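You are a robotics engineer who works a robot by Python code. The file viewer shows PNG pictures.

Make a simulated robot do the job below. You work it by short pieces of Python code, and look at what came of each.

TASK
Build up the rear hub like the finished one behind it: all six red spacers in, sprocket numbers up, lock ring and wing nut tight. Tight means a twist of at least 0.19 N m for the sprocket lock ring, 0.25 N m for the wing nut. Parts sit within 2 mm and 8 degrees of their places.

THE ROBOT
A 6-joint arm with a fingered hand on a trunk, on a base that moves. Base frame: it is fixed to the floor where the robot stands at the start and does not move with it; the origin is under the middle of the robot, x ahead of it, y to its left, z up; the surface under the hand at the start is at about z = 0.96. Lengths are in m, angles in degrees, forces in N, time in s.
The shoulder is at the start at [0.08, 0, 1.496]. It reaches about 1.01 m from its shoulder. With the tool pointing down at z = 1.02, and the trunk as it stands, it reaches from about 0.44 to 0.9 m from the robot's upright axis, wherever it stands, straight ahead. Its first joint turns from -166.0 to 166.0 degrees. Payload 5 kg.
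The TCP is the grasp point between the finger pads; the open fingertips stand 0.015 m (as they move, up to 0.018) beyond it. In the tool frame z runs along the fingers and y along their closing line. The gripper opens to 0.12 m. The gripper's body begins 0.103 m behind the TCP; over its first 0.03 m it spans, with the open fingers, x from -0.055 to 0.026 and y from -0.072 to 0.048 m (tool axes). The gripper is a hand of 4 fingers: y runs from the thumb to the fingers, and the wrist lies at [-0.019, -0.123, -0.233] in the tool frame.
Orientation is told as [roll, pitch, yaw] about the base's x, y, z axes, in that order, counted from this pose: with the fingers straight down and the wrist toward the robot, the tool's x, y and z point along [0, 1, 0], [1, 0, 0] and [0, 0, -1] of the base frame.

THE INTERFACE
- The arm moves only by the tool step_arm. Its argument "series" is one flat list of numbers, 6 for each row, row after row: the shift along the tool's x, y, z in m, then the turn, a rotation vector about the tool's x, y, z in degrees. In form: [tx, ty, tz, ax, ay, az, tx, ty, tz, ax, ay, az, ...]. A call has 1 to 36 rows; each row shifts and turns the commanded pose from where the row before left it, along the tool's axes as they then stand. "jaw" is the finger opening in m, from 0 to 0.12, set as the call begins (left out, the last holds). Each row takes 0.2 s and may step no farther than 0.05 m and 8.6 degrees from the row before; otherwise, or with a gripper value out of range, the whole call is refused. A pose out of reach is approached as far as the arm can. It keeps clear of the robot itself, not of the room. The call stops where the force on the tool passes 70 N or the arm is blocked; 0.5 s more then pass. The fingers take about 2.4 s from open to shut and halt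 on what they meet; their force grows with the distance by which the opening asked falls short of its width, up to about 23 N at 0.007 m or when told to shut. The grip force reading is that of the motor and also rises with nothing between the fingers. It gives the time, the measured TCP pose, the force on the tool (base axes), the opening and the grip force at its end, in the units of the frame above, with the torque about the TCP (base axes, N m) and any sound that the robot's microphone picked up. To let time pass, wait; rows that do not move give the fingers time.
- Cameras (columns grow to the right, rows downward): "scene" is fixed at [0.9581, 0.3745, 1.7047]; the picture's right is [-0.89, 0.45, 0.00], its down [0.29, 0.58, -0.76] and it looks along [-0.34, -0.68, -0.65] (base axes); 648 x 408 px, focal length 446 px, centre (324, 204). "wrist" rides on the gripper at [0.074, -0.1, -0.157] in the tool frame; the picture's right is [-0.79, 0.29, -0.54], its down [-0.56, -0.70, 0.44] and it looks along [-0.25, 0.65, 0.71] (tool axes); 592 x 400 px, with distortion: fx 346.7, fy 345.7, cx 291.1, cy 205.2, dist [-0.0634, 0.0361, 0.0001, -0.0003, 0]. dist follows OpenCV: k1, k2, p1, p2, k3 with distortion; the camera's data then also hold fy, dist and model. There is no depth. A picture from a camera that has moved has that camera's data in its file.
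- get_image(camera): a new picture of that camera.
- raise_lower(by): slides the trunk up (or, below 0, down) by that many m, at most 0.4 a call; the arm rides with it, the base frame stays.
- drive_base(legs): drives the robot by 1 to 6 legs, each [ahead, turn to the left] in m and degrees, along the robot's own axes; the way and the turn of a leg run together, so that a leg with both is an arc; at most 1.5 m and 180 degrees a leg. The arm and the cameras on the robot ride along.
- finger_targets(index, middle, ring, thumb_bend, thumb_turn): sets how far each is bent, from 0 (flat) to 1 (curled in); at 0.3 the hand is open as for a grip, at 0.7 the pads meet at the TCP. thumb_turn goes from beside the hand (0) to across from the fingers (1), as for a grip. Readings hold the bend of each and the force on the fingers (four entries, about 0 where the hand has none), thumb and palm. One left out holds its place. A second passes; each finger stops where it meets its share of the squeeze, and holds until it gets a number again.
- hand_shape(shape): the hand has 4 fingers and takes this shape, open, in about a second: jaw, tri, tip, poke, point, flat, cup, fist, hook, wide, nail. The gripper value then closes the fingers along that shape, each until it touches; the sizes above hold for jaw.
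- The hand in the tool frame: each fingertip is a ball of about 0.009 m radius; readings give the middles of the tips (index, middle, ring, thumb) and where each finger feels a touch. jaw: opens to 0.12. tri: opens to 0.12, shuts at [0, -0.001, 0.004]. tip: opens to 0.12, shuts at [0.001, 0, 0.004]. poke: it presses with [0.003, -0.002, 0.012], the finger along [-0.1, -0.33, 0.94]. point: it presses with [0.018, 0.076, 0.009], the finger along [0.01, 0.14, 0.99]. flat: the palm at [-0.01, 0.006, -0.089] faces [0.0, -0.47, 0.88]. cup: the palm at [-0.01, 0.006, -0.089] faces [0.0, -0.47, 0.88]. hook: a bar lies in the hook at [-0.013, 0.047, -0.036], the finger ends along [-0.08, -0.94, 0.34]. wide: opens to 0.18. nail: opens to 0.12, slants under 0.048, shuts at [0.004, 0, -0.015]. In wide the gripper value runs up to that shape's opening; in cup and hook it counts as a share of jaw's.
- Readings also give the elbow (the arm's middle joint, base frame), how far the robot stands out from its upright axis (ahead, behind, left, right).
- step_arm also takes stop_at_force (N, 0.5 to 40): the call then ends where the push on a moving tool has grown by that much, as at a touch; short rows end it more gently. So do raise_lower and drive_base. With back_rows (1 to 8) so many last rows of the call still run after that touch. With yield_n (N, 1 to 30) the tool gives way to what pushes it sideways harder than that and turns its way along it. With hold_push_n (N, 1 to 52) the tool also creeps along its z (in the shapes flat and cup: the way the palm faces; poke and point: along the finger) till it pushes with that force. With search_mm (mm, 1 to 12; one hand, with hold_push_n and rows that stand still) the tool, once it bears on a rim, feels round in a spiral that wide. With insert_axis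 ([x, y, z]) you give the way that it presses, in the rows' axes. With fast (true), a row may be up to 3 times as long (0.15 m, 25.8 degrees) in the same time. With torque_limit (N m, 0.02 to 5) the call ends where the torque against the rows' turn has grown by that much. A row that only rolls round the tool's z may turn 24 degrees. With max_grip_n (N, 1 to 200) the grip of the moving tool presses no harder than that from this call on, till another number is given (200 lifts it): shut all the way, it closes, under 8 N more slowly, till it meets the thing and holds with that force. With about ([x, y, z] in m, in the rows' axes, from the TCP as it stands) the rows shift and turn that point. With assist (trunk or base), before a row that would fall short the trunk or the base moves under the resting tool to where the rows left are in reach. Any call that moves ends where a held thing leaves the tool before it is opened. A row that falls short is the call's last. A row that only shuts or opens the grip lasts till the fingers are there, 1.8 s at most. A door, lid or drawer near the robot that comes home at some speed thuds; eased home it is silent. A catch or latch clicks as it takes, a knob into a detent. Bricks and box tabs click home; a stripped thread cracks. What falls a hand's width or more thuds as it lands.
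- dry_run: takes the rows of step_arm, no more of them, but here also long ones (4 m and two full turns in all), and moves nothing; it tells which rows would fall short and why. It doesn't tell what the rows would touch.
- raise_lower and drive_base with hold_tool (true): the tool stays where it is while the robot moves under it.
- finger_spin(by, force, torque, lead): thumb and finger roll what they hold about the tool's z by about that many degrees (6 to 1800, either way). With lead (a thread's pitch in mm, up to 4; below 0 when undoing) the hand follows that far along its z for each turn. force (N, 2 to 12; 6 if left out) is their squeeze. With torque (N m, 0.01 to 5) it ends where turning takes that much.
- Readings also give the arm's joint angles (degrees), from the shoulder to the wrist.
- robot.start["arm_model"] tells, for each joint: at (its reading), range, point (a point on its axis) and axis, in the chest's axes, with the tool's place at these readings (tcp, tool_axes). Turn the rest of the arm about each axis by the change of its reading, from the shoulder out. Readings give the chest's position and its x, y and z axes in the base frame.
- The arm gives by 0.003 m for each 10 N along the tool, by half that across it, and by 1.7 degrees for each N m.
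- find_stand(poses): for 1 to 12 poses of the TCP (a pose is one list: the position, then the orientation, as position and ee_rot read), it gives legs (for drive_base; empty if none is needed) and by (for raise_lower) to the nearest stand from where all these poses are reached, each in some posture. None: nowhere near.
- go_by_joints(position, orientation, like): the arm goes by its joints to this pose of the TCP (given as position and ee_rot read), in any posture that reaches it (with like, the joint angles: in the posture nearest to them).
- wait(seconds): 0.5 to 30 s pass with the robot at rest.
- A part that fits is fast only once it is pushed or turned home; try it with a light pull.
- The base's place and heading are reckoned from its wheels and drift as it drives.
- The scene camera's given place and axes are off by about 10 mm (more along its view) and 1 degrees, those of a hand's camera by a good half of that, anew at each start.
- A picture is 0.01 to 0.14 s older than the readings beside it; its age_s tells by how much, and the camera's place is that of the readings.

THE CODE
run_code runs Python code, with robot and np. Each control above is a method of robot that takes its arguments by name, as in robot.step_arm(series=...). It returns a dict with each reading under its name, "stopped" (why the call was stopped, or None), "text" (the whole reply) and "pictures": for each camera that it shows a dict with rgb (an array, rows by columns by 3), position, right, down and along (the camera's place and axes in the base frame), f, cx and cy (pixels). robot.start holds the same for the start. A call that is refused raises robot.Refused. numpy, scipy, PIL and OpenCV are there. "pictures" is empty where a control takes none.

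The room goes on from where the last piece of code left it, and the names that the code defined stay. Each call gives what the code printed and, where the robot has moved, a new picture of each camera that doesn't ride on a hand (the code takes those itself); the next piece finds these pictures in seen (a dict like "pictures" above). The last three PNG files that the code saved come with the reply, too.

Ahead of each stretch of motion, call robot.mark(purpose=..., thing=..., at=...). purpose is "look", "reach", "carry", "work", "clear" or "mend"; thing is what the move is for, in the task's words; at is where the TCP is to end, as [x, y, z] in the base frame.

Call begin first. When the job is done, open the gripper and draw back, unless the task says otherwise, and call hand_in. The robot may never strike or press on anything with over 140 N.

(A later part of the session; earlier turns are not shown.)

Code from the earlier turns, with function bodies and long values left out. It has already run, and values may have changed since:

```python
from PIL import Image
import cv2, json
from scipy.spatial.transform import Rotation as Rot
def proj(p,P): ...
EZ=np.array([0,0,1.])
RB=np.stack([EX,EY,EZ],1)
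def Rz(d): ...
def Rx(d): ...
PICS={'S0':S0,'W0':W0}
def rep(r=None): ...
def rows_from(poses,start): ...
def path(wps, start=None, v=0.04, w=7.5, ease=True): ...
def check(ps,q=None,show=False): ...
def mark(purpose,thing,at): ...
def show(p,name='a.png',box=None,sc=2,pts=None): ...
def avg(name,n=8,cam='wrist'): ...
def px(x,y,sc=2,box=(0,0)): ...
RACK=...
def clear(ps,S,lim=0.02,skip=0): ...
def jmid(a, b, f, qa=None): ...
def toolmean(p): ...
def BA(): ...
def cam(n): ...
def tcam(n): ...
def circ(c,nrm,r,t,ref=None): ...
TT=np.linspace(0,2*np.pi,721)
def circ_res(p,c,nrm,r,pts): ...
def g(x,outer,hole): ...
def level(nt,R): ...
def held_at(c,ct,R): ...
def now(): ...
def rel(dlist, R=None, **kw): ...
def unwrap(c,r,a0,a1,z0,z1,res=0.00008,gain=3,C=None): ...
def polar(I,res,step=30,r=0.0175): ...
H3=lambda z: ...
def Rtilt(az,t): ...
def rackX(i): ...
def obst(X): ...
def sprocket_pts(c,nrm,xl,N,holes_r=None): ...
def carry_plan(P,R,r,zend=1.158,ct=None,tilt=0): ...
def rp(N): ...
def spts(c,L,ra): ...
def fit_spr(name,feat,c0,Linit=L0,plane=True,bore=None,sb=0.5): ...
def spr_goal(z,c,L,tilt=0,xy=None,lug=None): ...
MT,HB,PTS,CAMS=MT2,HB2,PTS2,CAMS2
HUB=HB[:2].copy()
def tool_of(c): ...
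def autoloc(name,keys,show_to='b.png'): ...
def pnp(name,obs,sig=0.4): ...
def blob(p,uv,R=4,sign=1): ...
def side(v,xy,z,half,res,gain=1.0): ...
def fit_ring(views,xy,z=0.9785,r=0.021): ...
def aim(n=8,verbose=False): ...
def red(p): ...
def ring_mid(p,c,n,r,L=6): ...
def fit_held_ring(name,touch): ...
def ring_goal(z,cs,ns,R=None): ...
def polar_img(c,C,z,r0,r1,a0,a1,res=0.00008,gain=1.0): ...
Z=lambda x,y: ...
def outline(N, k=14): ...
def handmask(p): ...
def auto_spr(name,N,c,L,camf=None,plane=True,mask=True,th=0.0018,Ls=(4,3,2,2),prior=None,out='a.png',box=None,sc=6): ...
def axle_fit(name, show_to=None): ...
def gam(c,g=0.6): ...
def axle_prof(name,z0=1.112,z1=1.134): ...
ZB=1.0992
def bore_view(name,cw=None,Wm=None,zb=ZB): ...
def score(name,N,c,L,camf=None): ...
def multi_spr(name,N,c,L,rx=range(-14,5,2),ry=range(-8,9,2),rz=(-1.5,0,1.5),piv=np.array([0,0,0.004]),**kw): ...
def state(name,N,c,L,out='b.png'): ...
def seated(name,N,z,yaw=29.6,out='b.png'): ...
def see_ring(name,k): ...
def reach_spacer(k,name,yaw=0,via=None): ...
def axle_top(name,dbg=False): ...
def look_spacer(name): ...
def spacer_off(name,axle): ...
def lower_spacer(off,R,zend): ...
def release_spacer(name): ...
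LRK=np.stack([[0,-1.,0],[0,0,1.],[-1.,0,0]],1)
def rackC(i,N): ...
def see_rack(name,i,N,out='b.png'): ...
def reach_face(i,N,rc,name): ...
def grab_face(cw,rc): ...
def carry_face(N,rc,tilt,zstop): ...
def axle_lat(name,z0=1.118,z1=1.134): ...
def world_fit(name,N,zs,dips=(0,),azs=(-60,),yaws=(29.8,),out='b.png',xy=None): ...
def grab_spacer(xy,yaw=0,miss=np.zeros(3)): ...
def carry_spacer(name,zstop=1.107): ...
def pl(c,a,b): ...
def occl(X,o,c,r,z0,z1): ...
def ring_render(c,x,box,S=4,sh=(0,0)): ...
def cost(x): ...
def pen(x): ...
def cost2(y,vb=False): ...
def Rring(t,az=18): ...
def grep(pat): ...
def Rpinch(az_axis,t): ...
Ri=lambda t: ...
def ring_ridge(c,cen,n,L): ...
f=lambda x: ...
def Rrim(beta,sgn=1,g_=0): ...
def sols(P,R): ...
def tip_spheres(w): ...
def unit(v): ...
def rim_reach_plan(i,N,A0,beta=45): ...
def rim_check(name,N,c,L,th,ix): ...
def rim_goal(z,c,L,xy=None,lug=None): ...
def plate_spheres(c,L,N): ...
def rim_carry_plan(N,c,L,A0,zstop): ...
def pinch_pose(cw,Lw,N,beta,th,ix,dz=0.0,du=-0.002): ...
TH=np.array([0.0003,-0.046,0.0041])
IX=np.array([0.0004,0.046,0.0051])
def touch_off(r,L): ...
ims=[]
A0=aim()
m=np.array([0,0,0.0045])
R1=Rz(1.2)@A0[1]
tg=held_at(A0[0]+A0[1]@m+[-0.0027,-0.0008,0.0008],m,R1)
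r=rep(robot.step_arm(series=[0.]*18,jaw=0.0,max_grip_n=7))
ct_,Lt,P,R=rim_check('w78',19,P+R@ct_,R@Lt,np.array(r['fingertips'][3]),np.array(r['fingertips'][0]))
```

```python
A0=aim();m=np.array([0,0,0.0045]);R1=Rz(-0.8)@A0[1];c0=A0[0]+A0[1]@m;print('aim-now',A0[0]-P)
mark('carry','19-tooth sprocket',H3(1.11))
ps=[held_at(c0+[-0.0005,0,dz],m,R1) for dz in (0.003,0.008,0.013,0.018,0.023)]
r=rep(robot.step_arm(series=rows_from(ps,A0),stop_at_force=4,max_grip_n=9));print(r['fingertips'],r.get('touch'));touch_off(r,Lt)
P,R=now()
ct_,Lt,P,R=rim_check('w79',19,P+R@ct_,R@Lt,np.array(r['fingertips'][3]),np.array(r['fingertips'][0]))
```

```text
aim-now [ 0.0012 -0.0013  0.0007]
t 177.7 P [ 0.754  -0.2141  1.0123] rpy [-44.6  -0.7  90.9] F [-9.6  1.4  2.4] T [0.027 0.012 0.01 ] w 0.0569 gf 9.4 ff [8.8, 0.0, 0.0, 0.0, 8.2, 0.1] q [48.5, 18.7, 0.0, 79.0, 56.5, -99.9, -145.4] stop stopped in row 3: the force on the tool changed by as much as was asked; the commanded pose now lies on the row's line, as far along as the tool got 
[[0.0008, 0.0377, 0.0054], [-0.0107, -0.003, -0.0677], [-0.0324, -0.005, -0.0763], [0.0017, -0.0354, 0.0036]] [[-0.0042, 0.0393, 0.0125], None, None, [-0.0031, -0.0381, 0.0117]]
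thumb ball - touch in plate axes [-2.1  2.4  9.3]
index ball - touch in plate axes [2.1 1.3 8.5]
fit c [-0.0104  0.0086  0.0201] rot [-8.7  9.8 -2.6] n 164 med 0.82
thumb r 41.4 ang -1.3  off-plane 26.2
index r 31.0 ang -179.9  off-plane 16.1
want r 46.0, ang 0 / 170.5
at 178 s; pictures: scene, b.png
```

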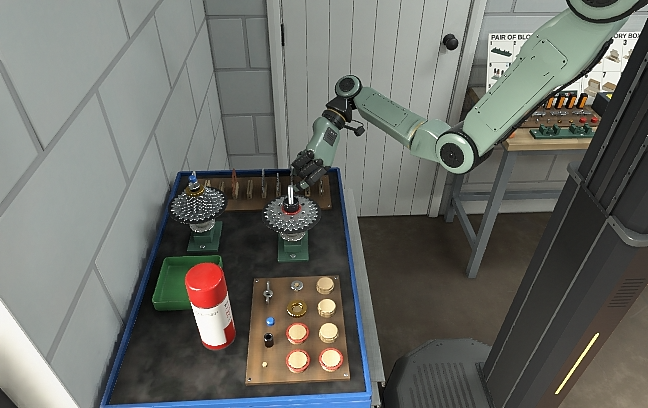

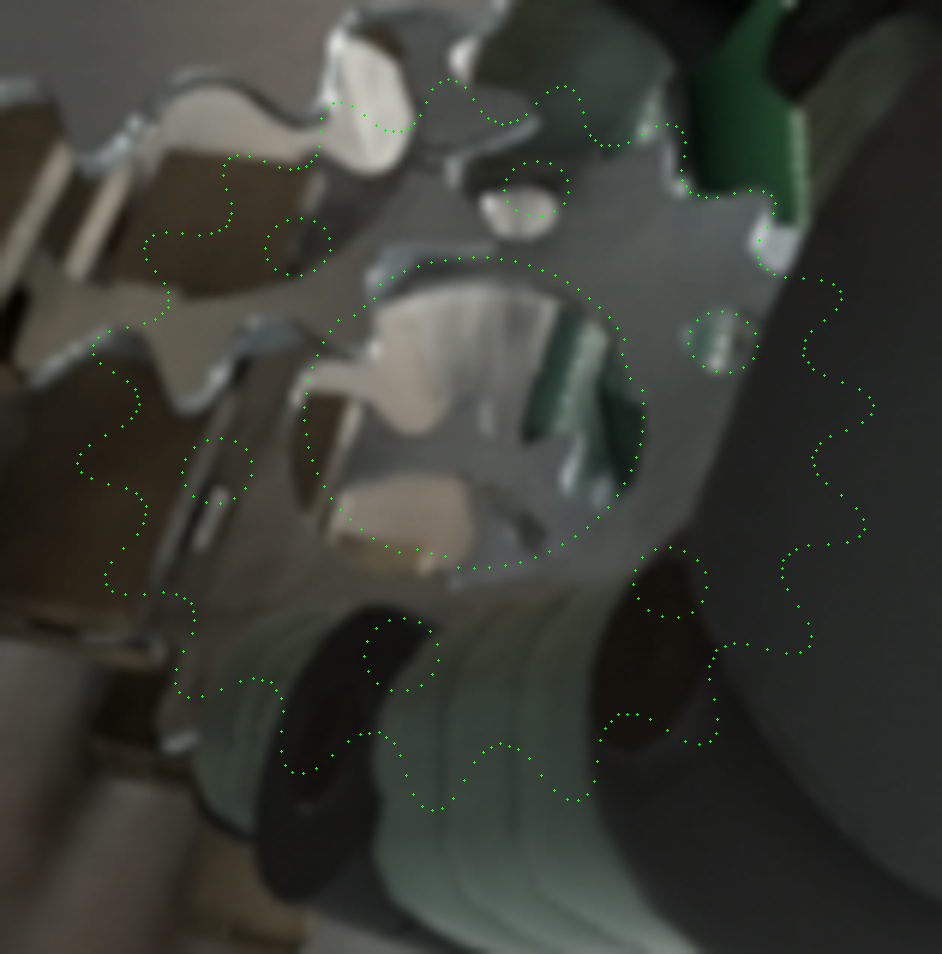

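```python
mark('mend','19-tooth sprocket',P+[-0.004,0,0.001])
r=rel([[-0.002,0,0.0005],[-0.0015,0,0.0005],[0,0,0],[0,0,0]],R);print(r['fingertips'],r.get('touch'),RB.T@r['mean force']);touch_off(r,R.T@LRK)
p=avg('w80',6);P,R=toolmean(p);cw,Lw=see_rack('w80',2,19)
show(gam(p,0.6),'a.png',(200,150,400,380),4.5)
```

```text
t 178.7 P [ 0.7536 -0.214   1.0119] rpy [-45.   -0.7  91. ] F [-5.1  0.8  1.3] T [0.046 0.02  0.01 ] w 0.0549 gf 9.0 ff [9.3, 0.0, 0.0, 0.0, 9.0, 0.0] q [48.8, 18.4, 0.0, 79.2, 56.8, -99.8, -145.8] stop None 
[[-0.0002, 0.0378, 0.0043], [-0.0106, -0.0033, -0.0692], [-0.0324, -0.0052, -0.0769], [0.0017, -0.0354, 0.0036]] [[-0.004, 0.0387, 0.0131], None, None, [-0.0037, -0.0378, 0.014]] [-5.0735  1.1584  1.21  ]
thumb ball - touch in plate axes [-2.2  3.6 11.2]
index ball - touch in plate axes [1.1 3.6 8.9]
fit c [ 0.7661 -0.2114  1.0082] rot [-0.4  0.7 -0. ] n 185 med 0.52
rack 2 19 [ 0.7661 -0.2114  1.0082] [0.0025 0.0023 0.0012] axes [-0.4  0.7  2. ]
at 179 s; pictures: scene, b.png, a.png
```

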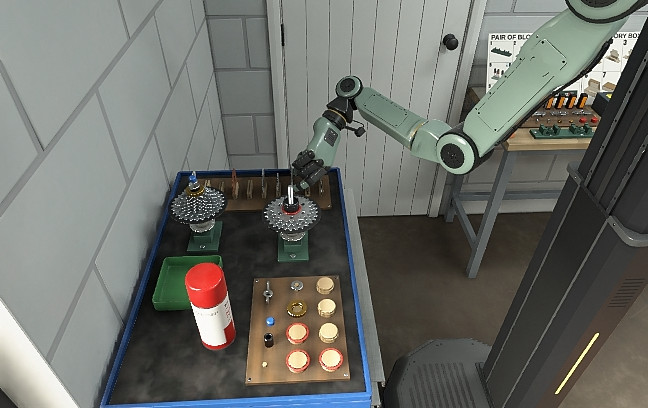

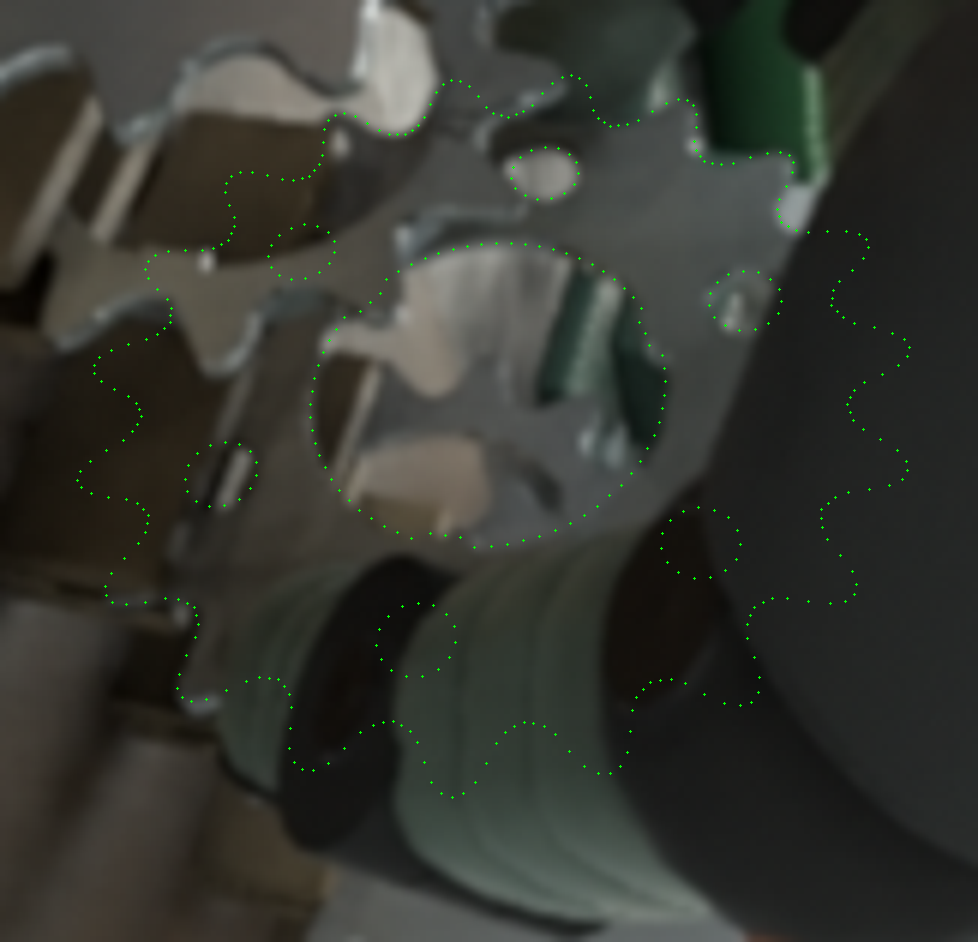

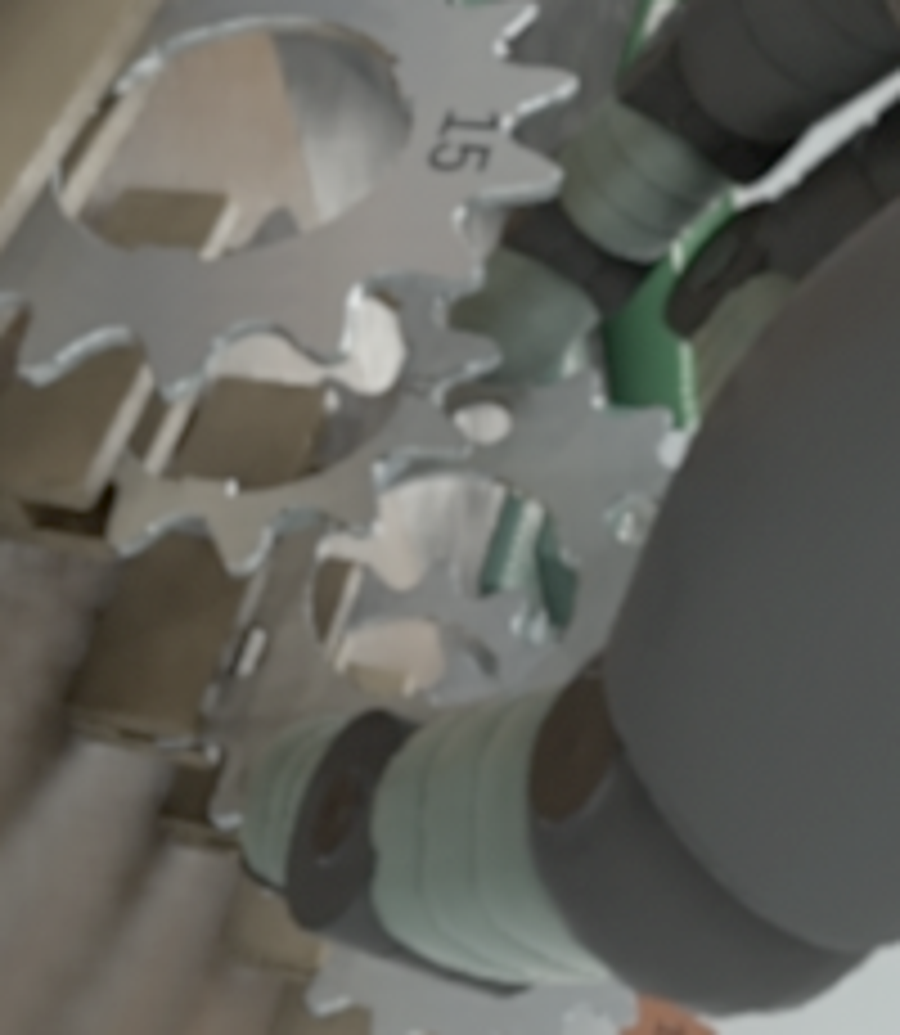

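```python
r=rel([[-0.002,0,0.0004],[-0.0018,0,0.0004],[0,0,0],[0,0,0],[0,0,0]],R);print(r['fingertips'],r.get('touch'),RB.T@r['mean force']);touch_off(r,R.T@LRK)
p=avg('w81',6);P,R=toolmean(p);cw,Lw=see_rack('w81',2,19);print(R.T@(cw-P))
```

```text
t 179.8 P [ 0.7505 -0.2133  1.0114] rpy [-45.2  -0.6  90.9] F [ 1.3 -0.4  0. ] T [-0.007 -0.058 -0.03 ] w 0.0544 gf 8.8 ff [9.1, 0.0, 0.1, 0.0, 9.6, 0.0] q [49.0, 18.1, 0.0, 79.6, 56.9, -100.0, -145.9] stop None 
[[-0.0002, 0.0378, 0.0043], [-0.0106, -0.0033, -0.0692], [-0.0324, -0.0052, -0.0769], [0.0001, -0.0356, 0.0039]] [[-0.0055, 0.0394, 0.0123], None, None, [-0.0053, -0.0386, 0.0132]] [ 0.4775  0.5045 -0.42  ]
thumb ball - touch in plate axes [-2.8  2.8 10.4]
index ball - touch in plate axes [1.8 1.9 9.4]
fit c [ 0.7606 -0.2129  1.0093] rot [ 0.2 -1.8  1.2] n 183 med 0.59
rack 2 19 [ 0.7606 -0.2129  1.0093] [-0.003   0.0008  0.0023] axes [ 0.3 -1.8  3.2]
[-0.0057 -0.0005  0.0094]
at 180 s; pictures: scene, b.png
```

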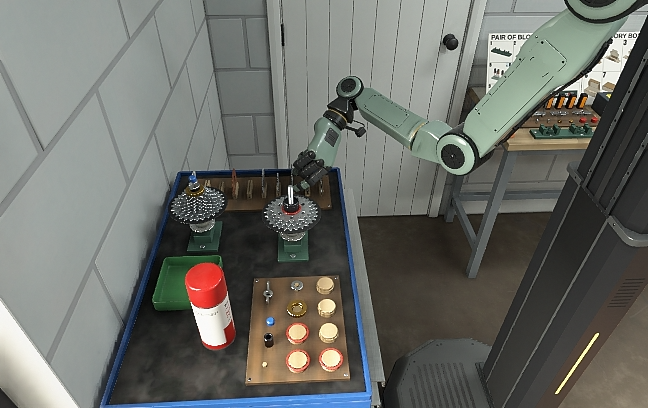

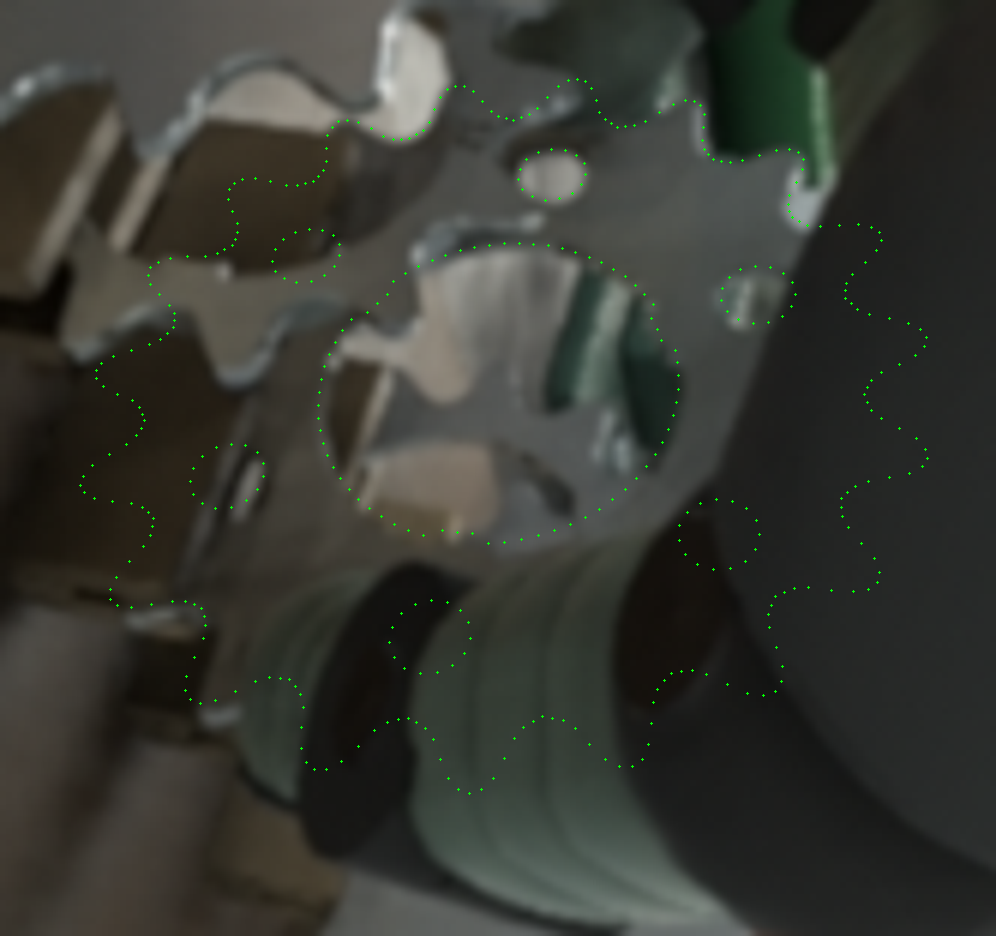

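```python
ct_,Lt=R.T@(cw-P),R.T@Lw
mark('carry','19-tooth sprocket',H3(1.11))
r=rel([[0.0003,0,0.003],[0,0,0.004],[0,0,0.004],[0,0,0],[0,0,0]],R,stop_at_force=4);print(r['fingertips'],r.get('touch'),r.get('mean force'));touch_off(r,Lt)
P,R=now()
ct_,Lt,P,R=rim_check('w82',19,P+R@ct_,R@Lt,np.array(r['fingertips'][3]),np.array(r['fingertips'][0]))
print(P+R@ct_,np.degrees(Rot.from_matrix(LRK.T@R@Lt).as_rotvec()))
```

```text
t 181.0 P [ 0.7511 -0.2141  1.0222] rpy [-45.2  -0.6  91. ] F [ 0.8 -0.1  0. ] T [-0.01  -0.026 -0.02 ] w 0.0542 gf 8.9 ff [8.8, 0.1, 0.1, 0.0, 9.9, 0.0] q [49.0, 18.2, 0.0, 81.3, 57.1, -101.1, -144.4] stop None 
[[-0.0002, 0.0378, 0.0043], [-0.0106, -0.0033, -0.0692], [-0.0324, -0.0052, -0.0769], [0.0001, -0.0356, 0.0039]] [[-0.0049, 0.0389, 0.0131], None, None, [-0.0044, -0.0393, 0.013]] [0.58, -0.64, -0.99]
thumb ball - touch in plate axes [-3.   3.5  9.8]
index ball - touch in plate axes [1.7 2.8 9.5]
fit c [-0.0072  0.0003  0.012 ] rot [ 1.8  2.7 -0.5] n 220 med 0.55
thumb r 35.9 ang -2.0  off-plane 11.9
index r 37.5 ang 175.3  off-plane 11.2
want r 46.0, ang 0 / 170.5
[ 0.764  -0.2125  1.0189] [1.9361 1.0719 2.8099]
at 181 s; pictures: scene, b.png
```

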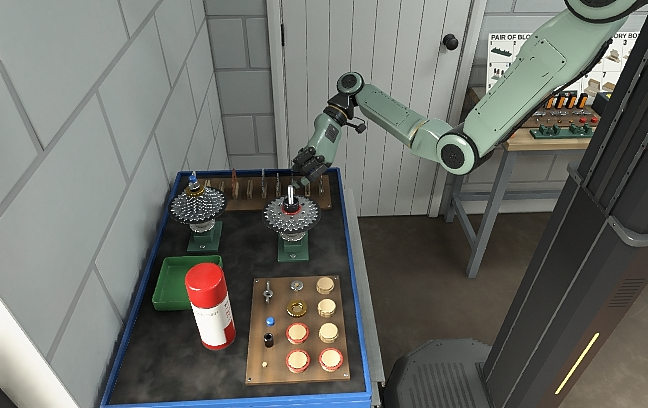

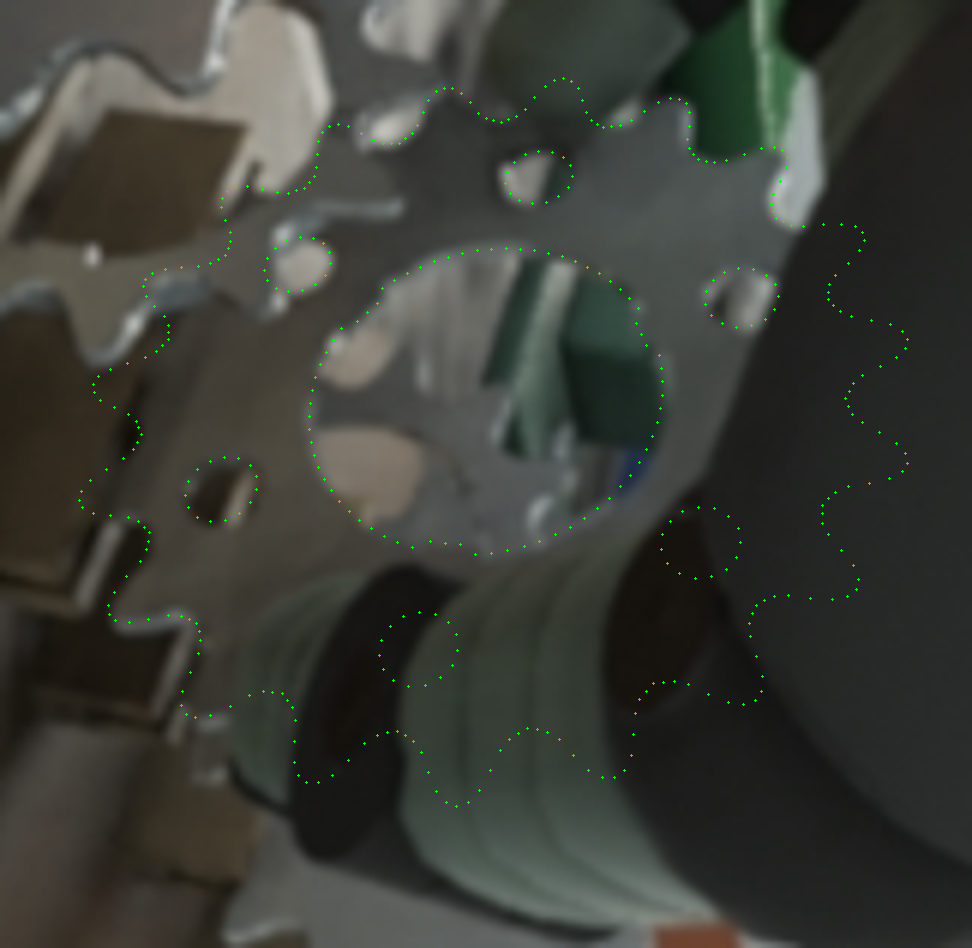

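```python
mark('work','19-tooth sprocket',P+[-0.003,0,-0.008])
r=rel([[0,0,-0.004],[0,0,-0.004],[-0.0015,0,0],[-0.0015,0,0]]+[[0,0,0]]*4,R,stop_at_force=4);print(r['fingertips'],r.get('touch'),RB.T@r['mean force'] if 'mean force' in r else '');touch_off(r,Lt)
P,R=now()
ct_,Lt,P,R=rim_check('w83',19,P+R@ct_,R@Lt,np.array(r['fingertips'][3]),np.array(r['fingertips'][0]))
print(P+R@ct_,np.degrees(Rot.from_matrix(LRK.T@R@Lt).as_rotvec()))
```

```text
t 182.8 P [ 0.7487 -0.2137  1.015 ] rpy [-45.2  -0.8  90.8] F [ 1.3 -1.9  0.6] T [ 0.015 -0.059 -0.04 ] w 0.0541 gf 8.3 ff [8.4, 0.0, 0.0, 0.0, 10.9, 0.1] q [49.2, 17.9, 0.0, 80.5, 57.0, -100.5, -145.3] stop None 
[[-0.0002, 0.0378, 0.0043], [-0.0106, -0.0033, -0.0692], [-0.0324, -0.0052, -0.0769], [-0.0006, -0.0374, 0.0039]] [[-0.005, 0.0394, 0.0132], None, None, [-0.0048, -0.0398, 0.0126]] [ 1.3884  0.0962 -0.25  ]
thumb ball - touch in plate axes [-2.2  3.6  9. ]
index ball - touch in plate axes [1.8 3.1 9.6]
fit c [-0.0069 -0.0009  0.0101] rot [-0.9 -0.5  2.1] n 187 med 0.54
thumb r 36.6 ang -5.5  off-plane 9.4
index r 38.6 ang 175.2  off-plane 10.1
want r 46.0, ang 0 / 170.5
[ 0.7601 -0.2134  1.0126] [1.1261 0.3415 4.8598]
at 183 s; pictures: scene, b.png
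```

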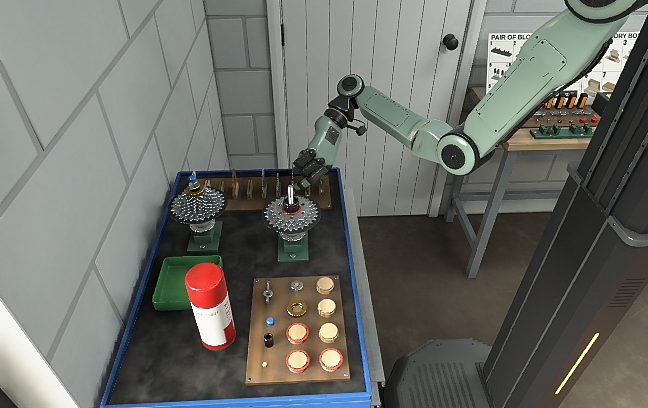

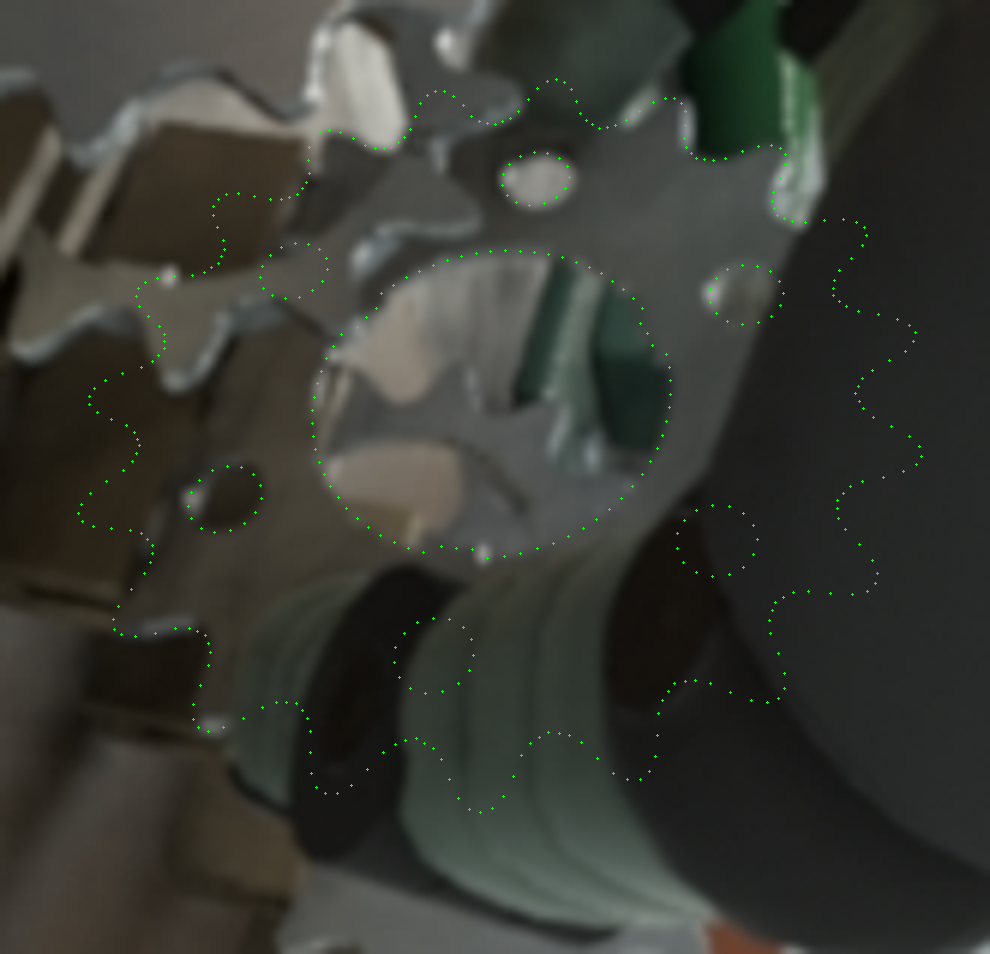

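```python
def rim_carry_plan(N,c,L,A0,dx=0.0):
    P,R=A0;P=P+[dx,0,0];cw_=P+R@c;up=(P+[0,0,0.06],R);end=rim_goal(1.153,c,L);Rm=jmid(up,end,[0.12,0.48,0.85])
    hx=lambda f:cw_[0]+(HUB[0]-cw_[0])*f
    wps=[(P+[0,0,0.028],R),held_at([hx(0.03),-0.205,1.088],c,Rm[0]),held_at([hx(0.5),-0.145,1.146],c,Rm[1]),held_at([hx(0.9),-0.06,1.168],c,Rm[2]),end]
    ps=[(P+[0,0,0.002],R),(P+[0,0,0.008],R)];ps+=path(wps,ps[-1],v=0.03,w=7)
    return ps
RACK.pop(2,None);ct_=np.array([-0.007,-0.0002,0.011]);Lt=Lt@Rz(-1.5)
A0=aim();ps=rim_carry_plan(19,ct_,Lt,A0,0.0025);assert check(ps);clear(ps,tip_spheres(0.06),0.02);clear(ps,plate_spheres(ct_,Lt,19),0.02,2)
mark('carry','19-tooth sprocket',ps[-1][0]-[0,0,0.06])
r=rep(robot.step_arm(series=rows_from(ps,A0)+[0.]*6));print(r['fingertips'],r.get('touch'))
p=avg('w84',6);show(cam('w84'),'c.png',None,2,pts=[PTS[k] for k in PTS])
c2,L2=auto_spr('w84',19,ct_,Lt,plane=False,Ls=(5,4,3,2,2),out='b.png')
```

```text
rows 25 margin [115.  63.  19. 106.  11.  27.] err 0.0 maxstep [ 2.  3.  4.  2.  5. 10.] end [ 26.  -3. 128.  30. -76.  31.]
clear {}
clear {'hub': (0.015, 23)}
t 188.3 P [ 0.7586 -0.0174  1.1641] rpy [ 46.2  -0.5 -34. ] F [-0.4  0.  -0.2] T [-0.013  0.005  0.01 ] w 0.0516 gf 9.2 ff [7.3, 0.0, 0.1, 0.0, 8.9, 0.0] q [26.0, -3.4, 0.0, 128.3, 30.0, -75.9, 30.2] stop None 
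[[-0.0001, 0.0354, 0.0046], [-0.0106, -0.0033, -0.0692], [-0.0324, -0.0052, -0.0769], [-0.0003, -0.0361, 0.0038]] [[-0.0039, 0.0368, 0.0141], None, None, [-0.0053, -0.0401, 0.0125]]
fit c [-0.008  -0.0022  0.0115] rot [-15.7   2.4   1.1] n 235 med 0.33
at 188 s; pictures: scene, c.png, b.png
```

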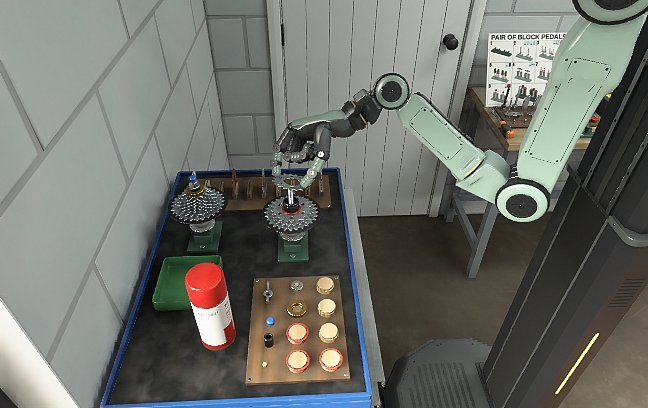

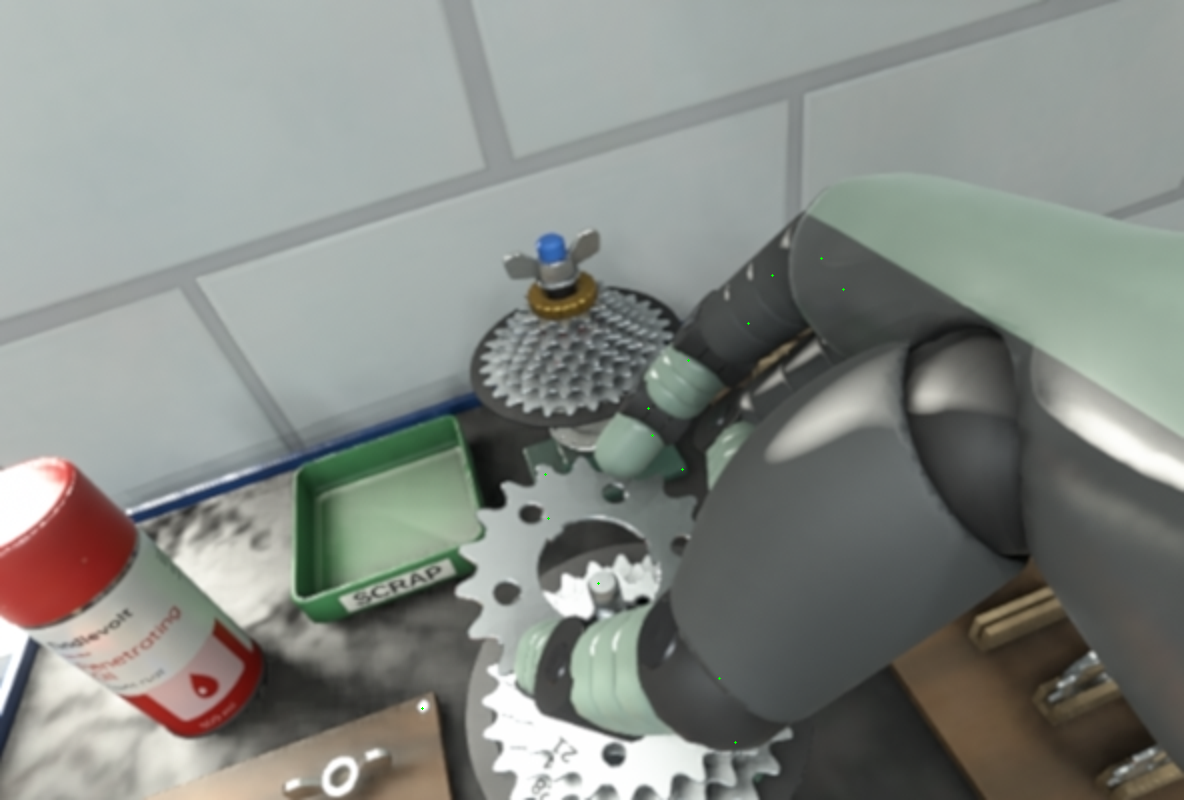

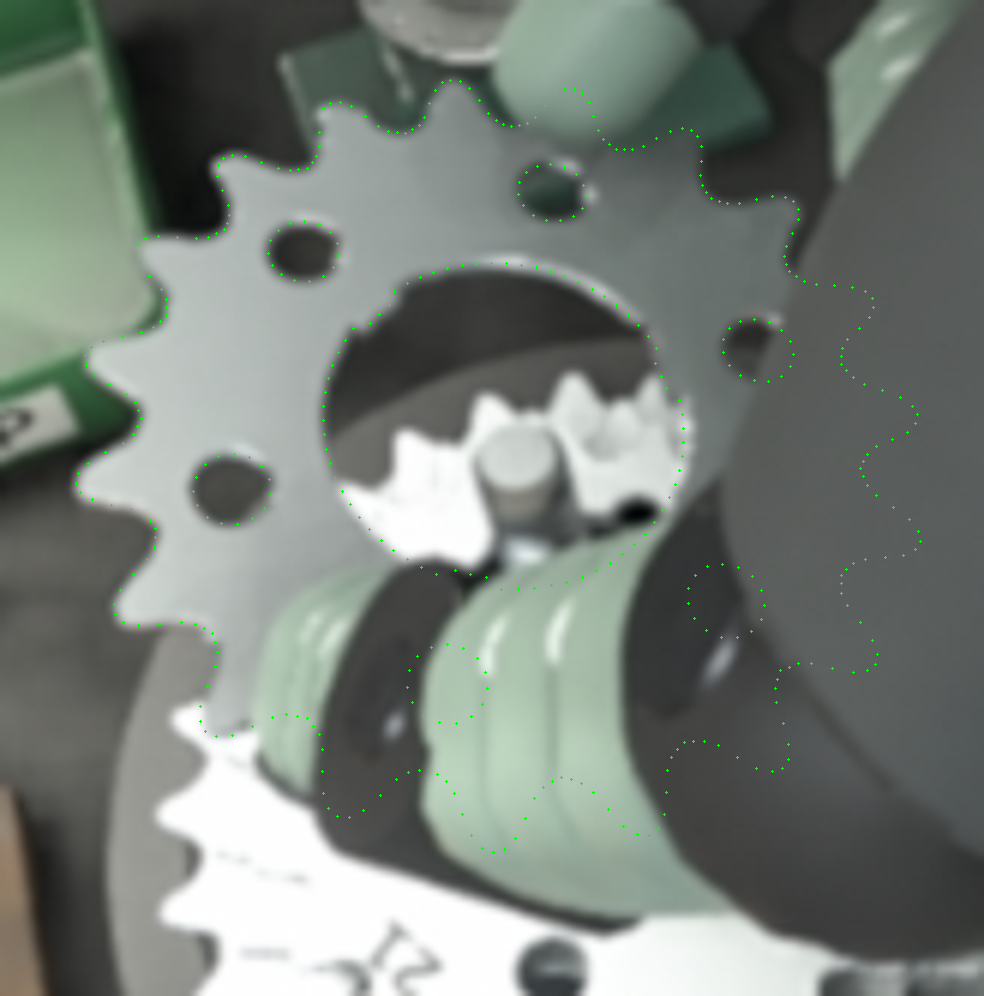

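```python
obs=autoloc('w84',['bFR']);obs['axle']=px(602,583);P,R=pnp('w84',obs)
A0=aim();print('aim-now',A0[0]-P)
ps=path([rim_goal(1.135,c2,L2@Rx(-1)),rim_goal(ZB+0.009,c2,L2@Rx(-2))],A0,v=0.016,w=6);assert check(ps);clear(ps,tip_spheres(0.056),0.02)
r=rep(robot.step_arm(series=rows_from(ps,A0)));print(r['fingertips'],r.get('touch'))
p=avg('w85',6);show(cam('w85'),'c.png',None,2,pts=[PTS[k] for k in PTS])
c2,L2=auto_spr('w85',19,c2,L2,plane=False,Ls=(5,4,3,2,2),out='b.png')
P,R=toolmean(p);W_=R@L2;print((P+R@c2-H3(ZB))*1000,np.degrees(np.arctan2(W_[1,0],W_[0,0])),W_[:,2])
```

```text
pnp ['bFR', 'axle'] [ 0.1  0.9  0.2 -0.   1.2  0.7] [ 0.2  1.4 -0.7 -0.7]
aim-now [0.001  0.0005 0.0011]
rows 6 margin [140.  64.  17. 138.  29. 139.] err 0.0 maxstep [3. 2. 1. 6. 4. 1.] end [ 15.  -0. 127.   9. -83.  32.]
clear {'hub': (0.0164, 5)}
t 190.0 P [ 0.7656 -0.0127  1.1232] rpy [ 28.    0.4 -35.2] F [ 0.2  0.1 -0.4] T [ 0.026 -0.01  -0.01 ] w 0.0513 gf 8.7 ff [7.0, 0.1, 0.0, 0.0, 8.8, 0.2] q [15.1, -0.1, 0.0, 126.8, 8.4, -82.6, 32.1] stop None 
[[-0.0001, 0.0352, 0.0053], [-0.0106, -0.0033, -0.0692], [-0.0324, -0.0052, -0.0769], [-0.0003, -0.0361, 0.0038]] [[-0.0037, 0.0367, 0.014], None, None, [-0.004, -0.0398, 0.0142]]
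fit c [-0.0085 -0.0019  0.0122] rot [0.5 0.2 0.1] n 248 med 0.34
[ 1.2811 -0.3538  8.9773] 150.13623387449763 [0.0194 0.0424 0.9989]
at 190 s; pictures: scene, c.png, b.png
```

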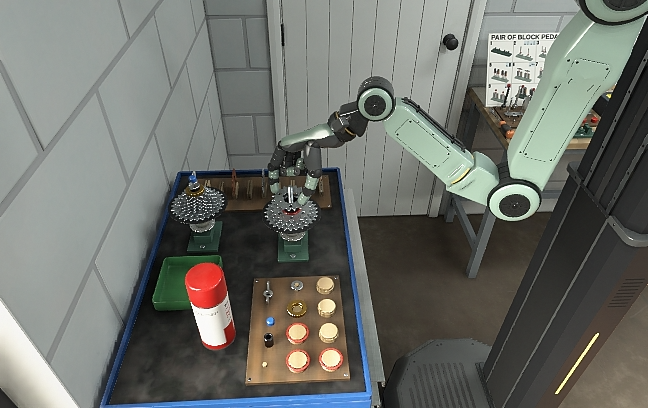

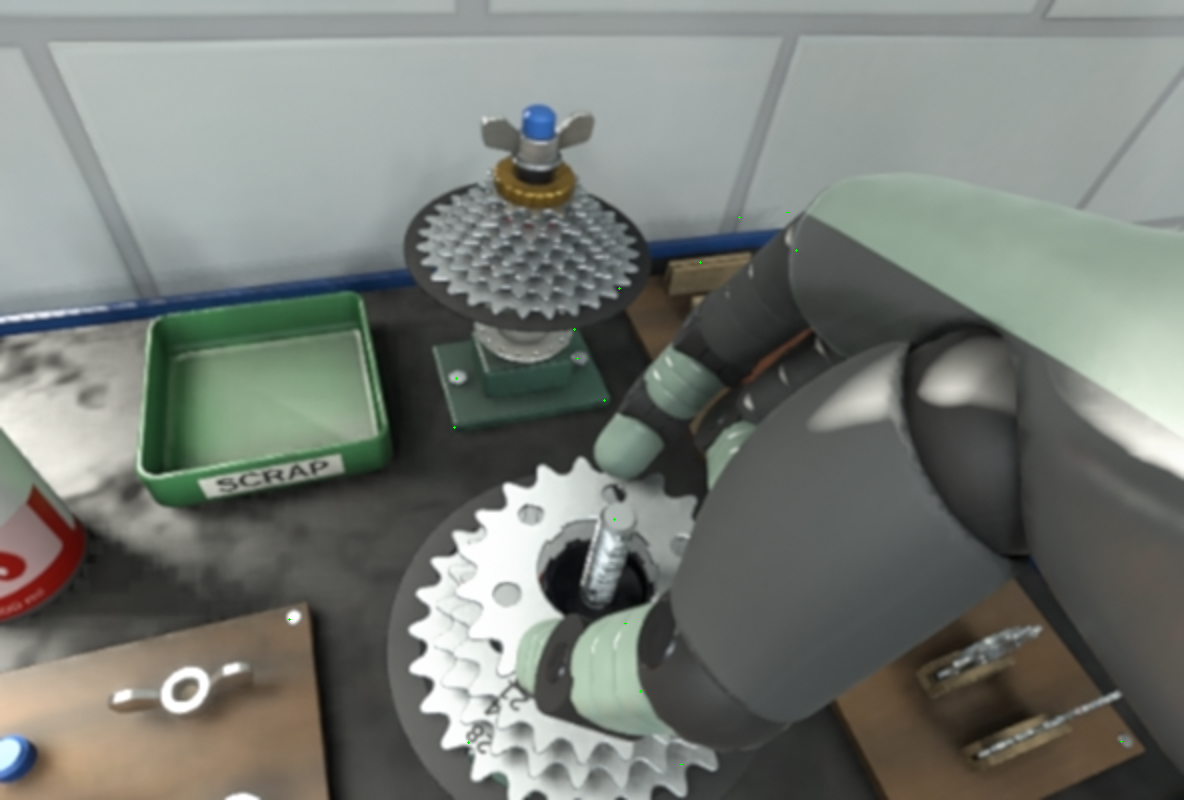

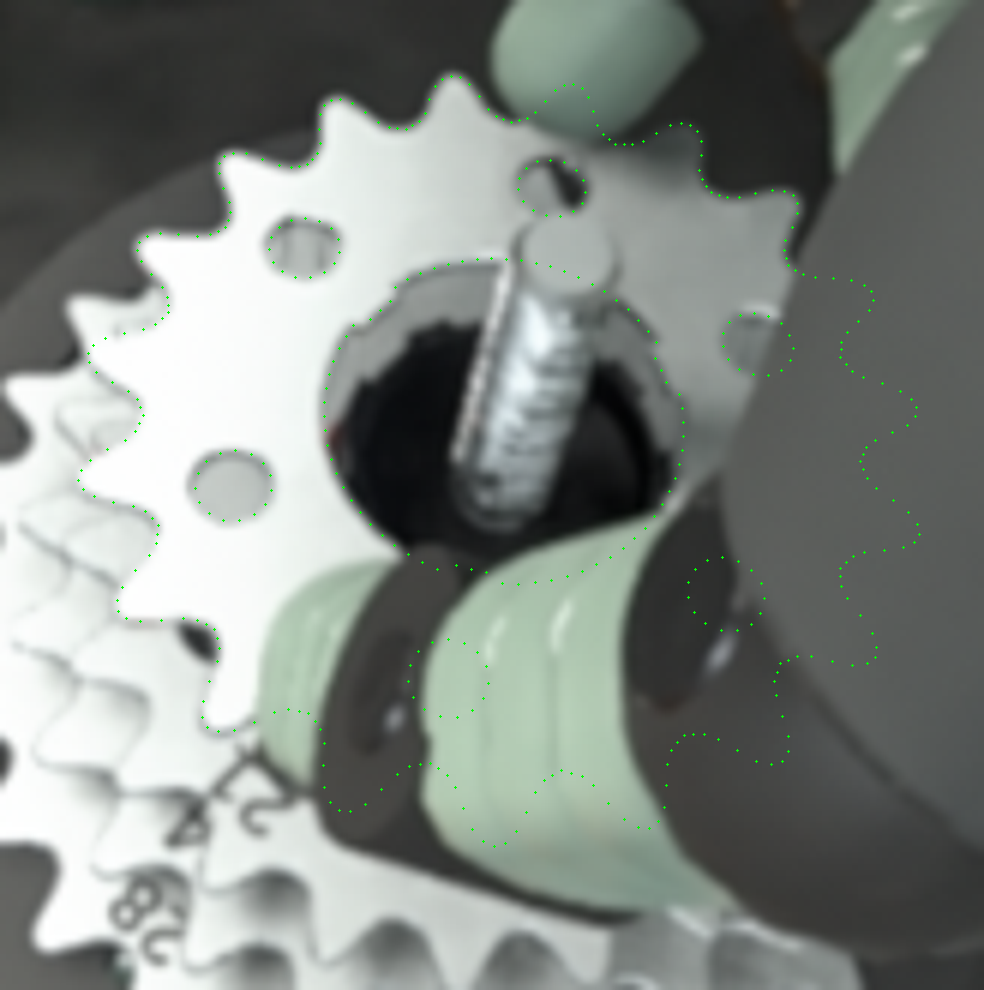

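```python
obs=autoloc('w85',['bFR','refL','refR']);obs['axle']=px(619,517);P,R=pnp('w85',obs);c=cam('w85')
W_=R@L2;print((P+R@c2-H3(ZB))*1000,np.degrees(np.arctan2(W_[1,0],W_[0,0])),W_[:,2])
def body_outline():
    a=np.radians(np.arange(0,360,2.));r_=np.where(np.abs((np.degrees(a)-30+20)%40-20)<10,0.0162,0.0172);return np.c_[HUB[0]+r_*np.cos(a),HUB[1]+r_*np.sin(a),np.full(len(a),ZB)]
show(gam(c,0.7),'a.png',(260,245,340,320),12,pts=np.r_[body_outline(),circ(H3(1.1386),EZ,0.005,TT[::12])])
M=handmask(c);X,T=outline(19);uv=proj(c,P+R@c2+(X*1.06)@W_.T)[:19*(len(X)-72-90)//19];cv2.fillPoly(M,[uv.astype(np.int32)],1)
C28,L28=auto_spr('w85',28,H3(1.0676),Rz(30),camf=c,plane=False,mask=M,Ls=(3,2,2),prior=lambda c_,L:np.r_[(c_[2]-1.0676)/0.0002,L[:2,2]/0.003],out='b.png');print((C28-H3(1.0676))*1000,np.degrees(np.arctan2(L28[1,0],L28[0,0])))
s=avg('S23',8,'scene');show(gam(cam('S23'),0.8),'c.png',(255,165,325,235),13,pts=P+R@c2+X[:19*10:2]@W_.T)
```

```text
pnp ['bFR', 'refL', 'refR', 'axle'] [-0.2  1.5 -0.1  0.6  1.5  0.5] [-1.   0.9  1.7  0.4 -0.8 -0.1 -0.2 -0.4]
[1.0522 1.1093 8.8647] 150.16682268149626 [0.0208 0.0418 0.9989]
fit c [ 0.762  -0.0148  1.0656] rot [ 0.  -0.   0.5] n 159 med 0.15
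[ 0.7717 -0.8262 -1.9586] 30.52602764530083
at 190 s; pictures: a.png, b.png, c.png
```

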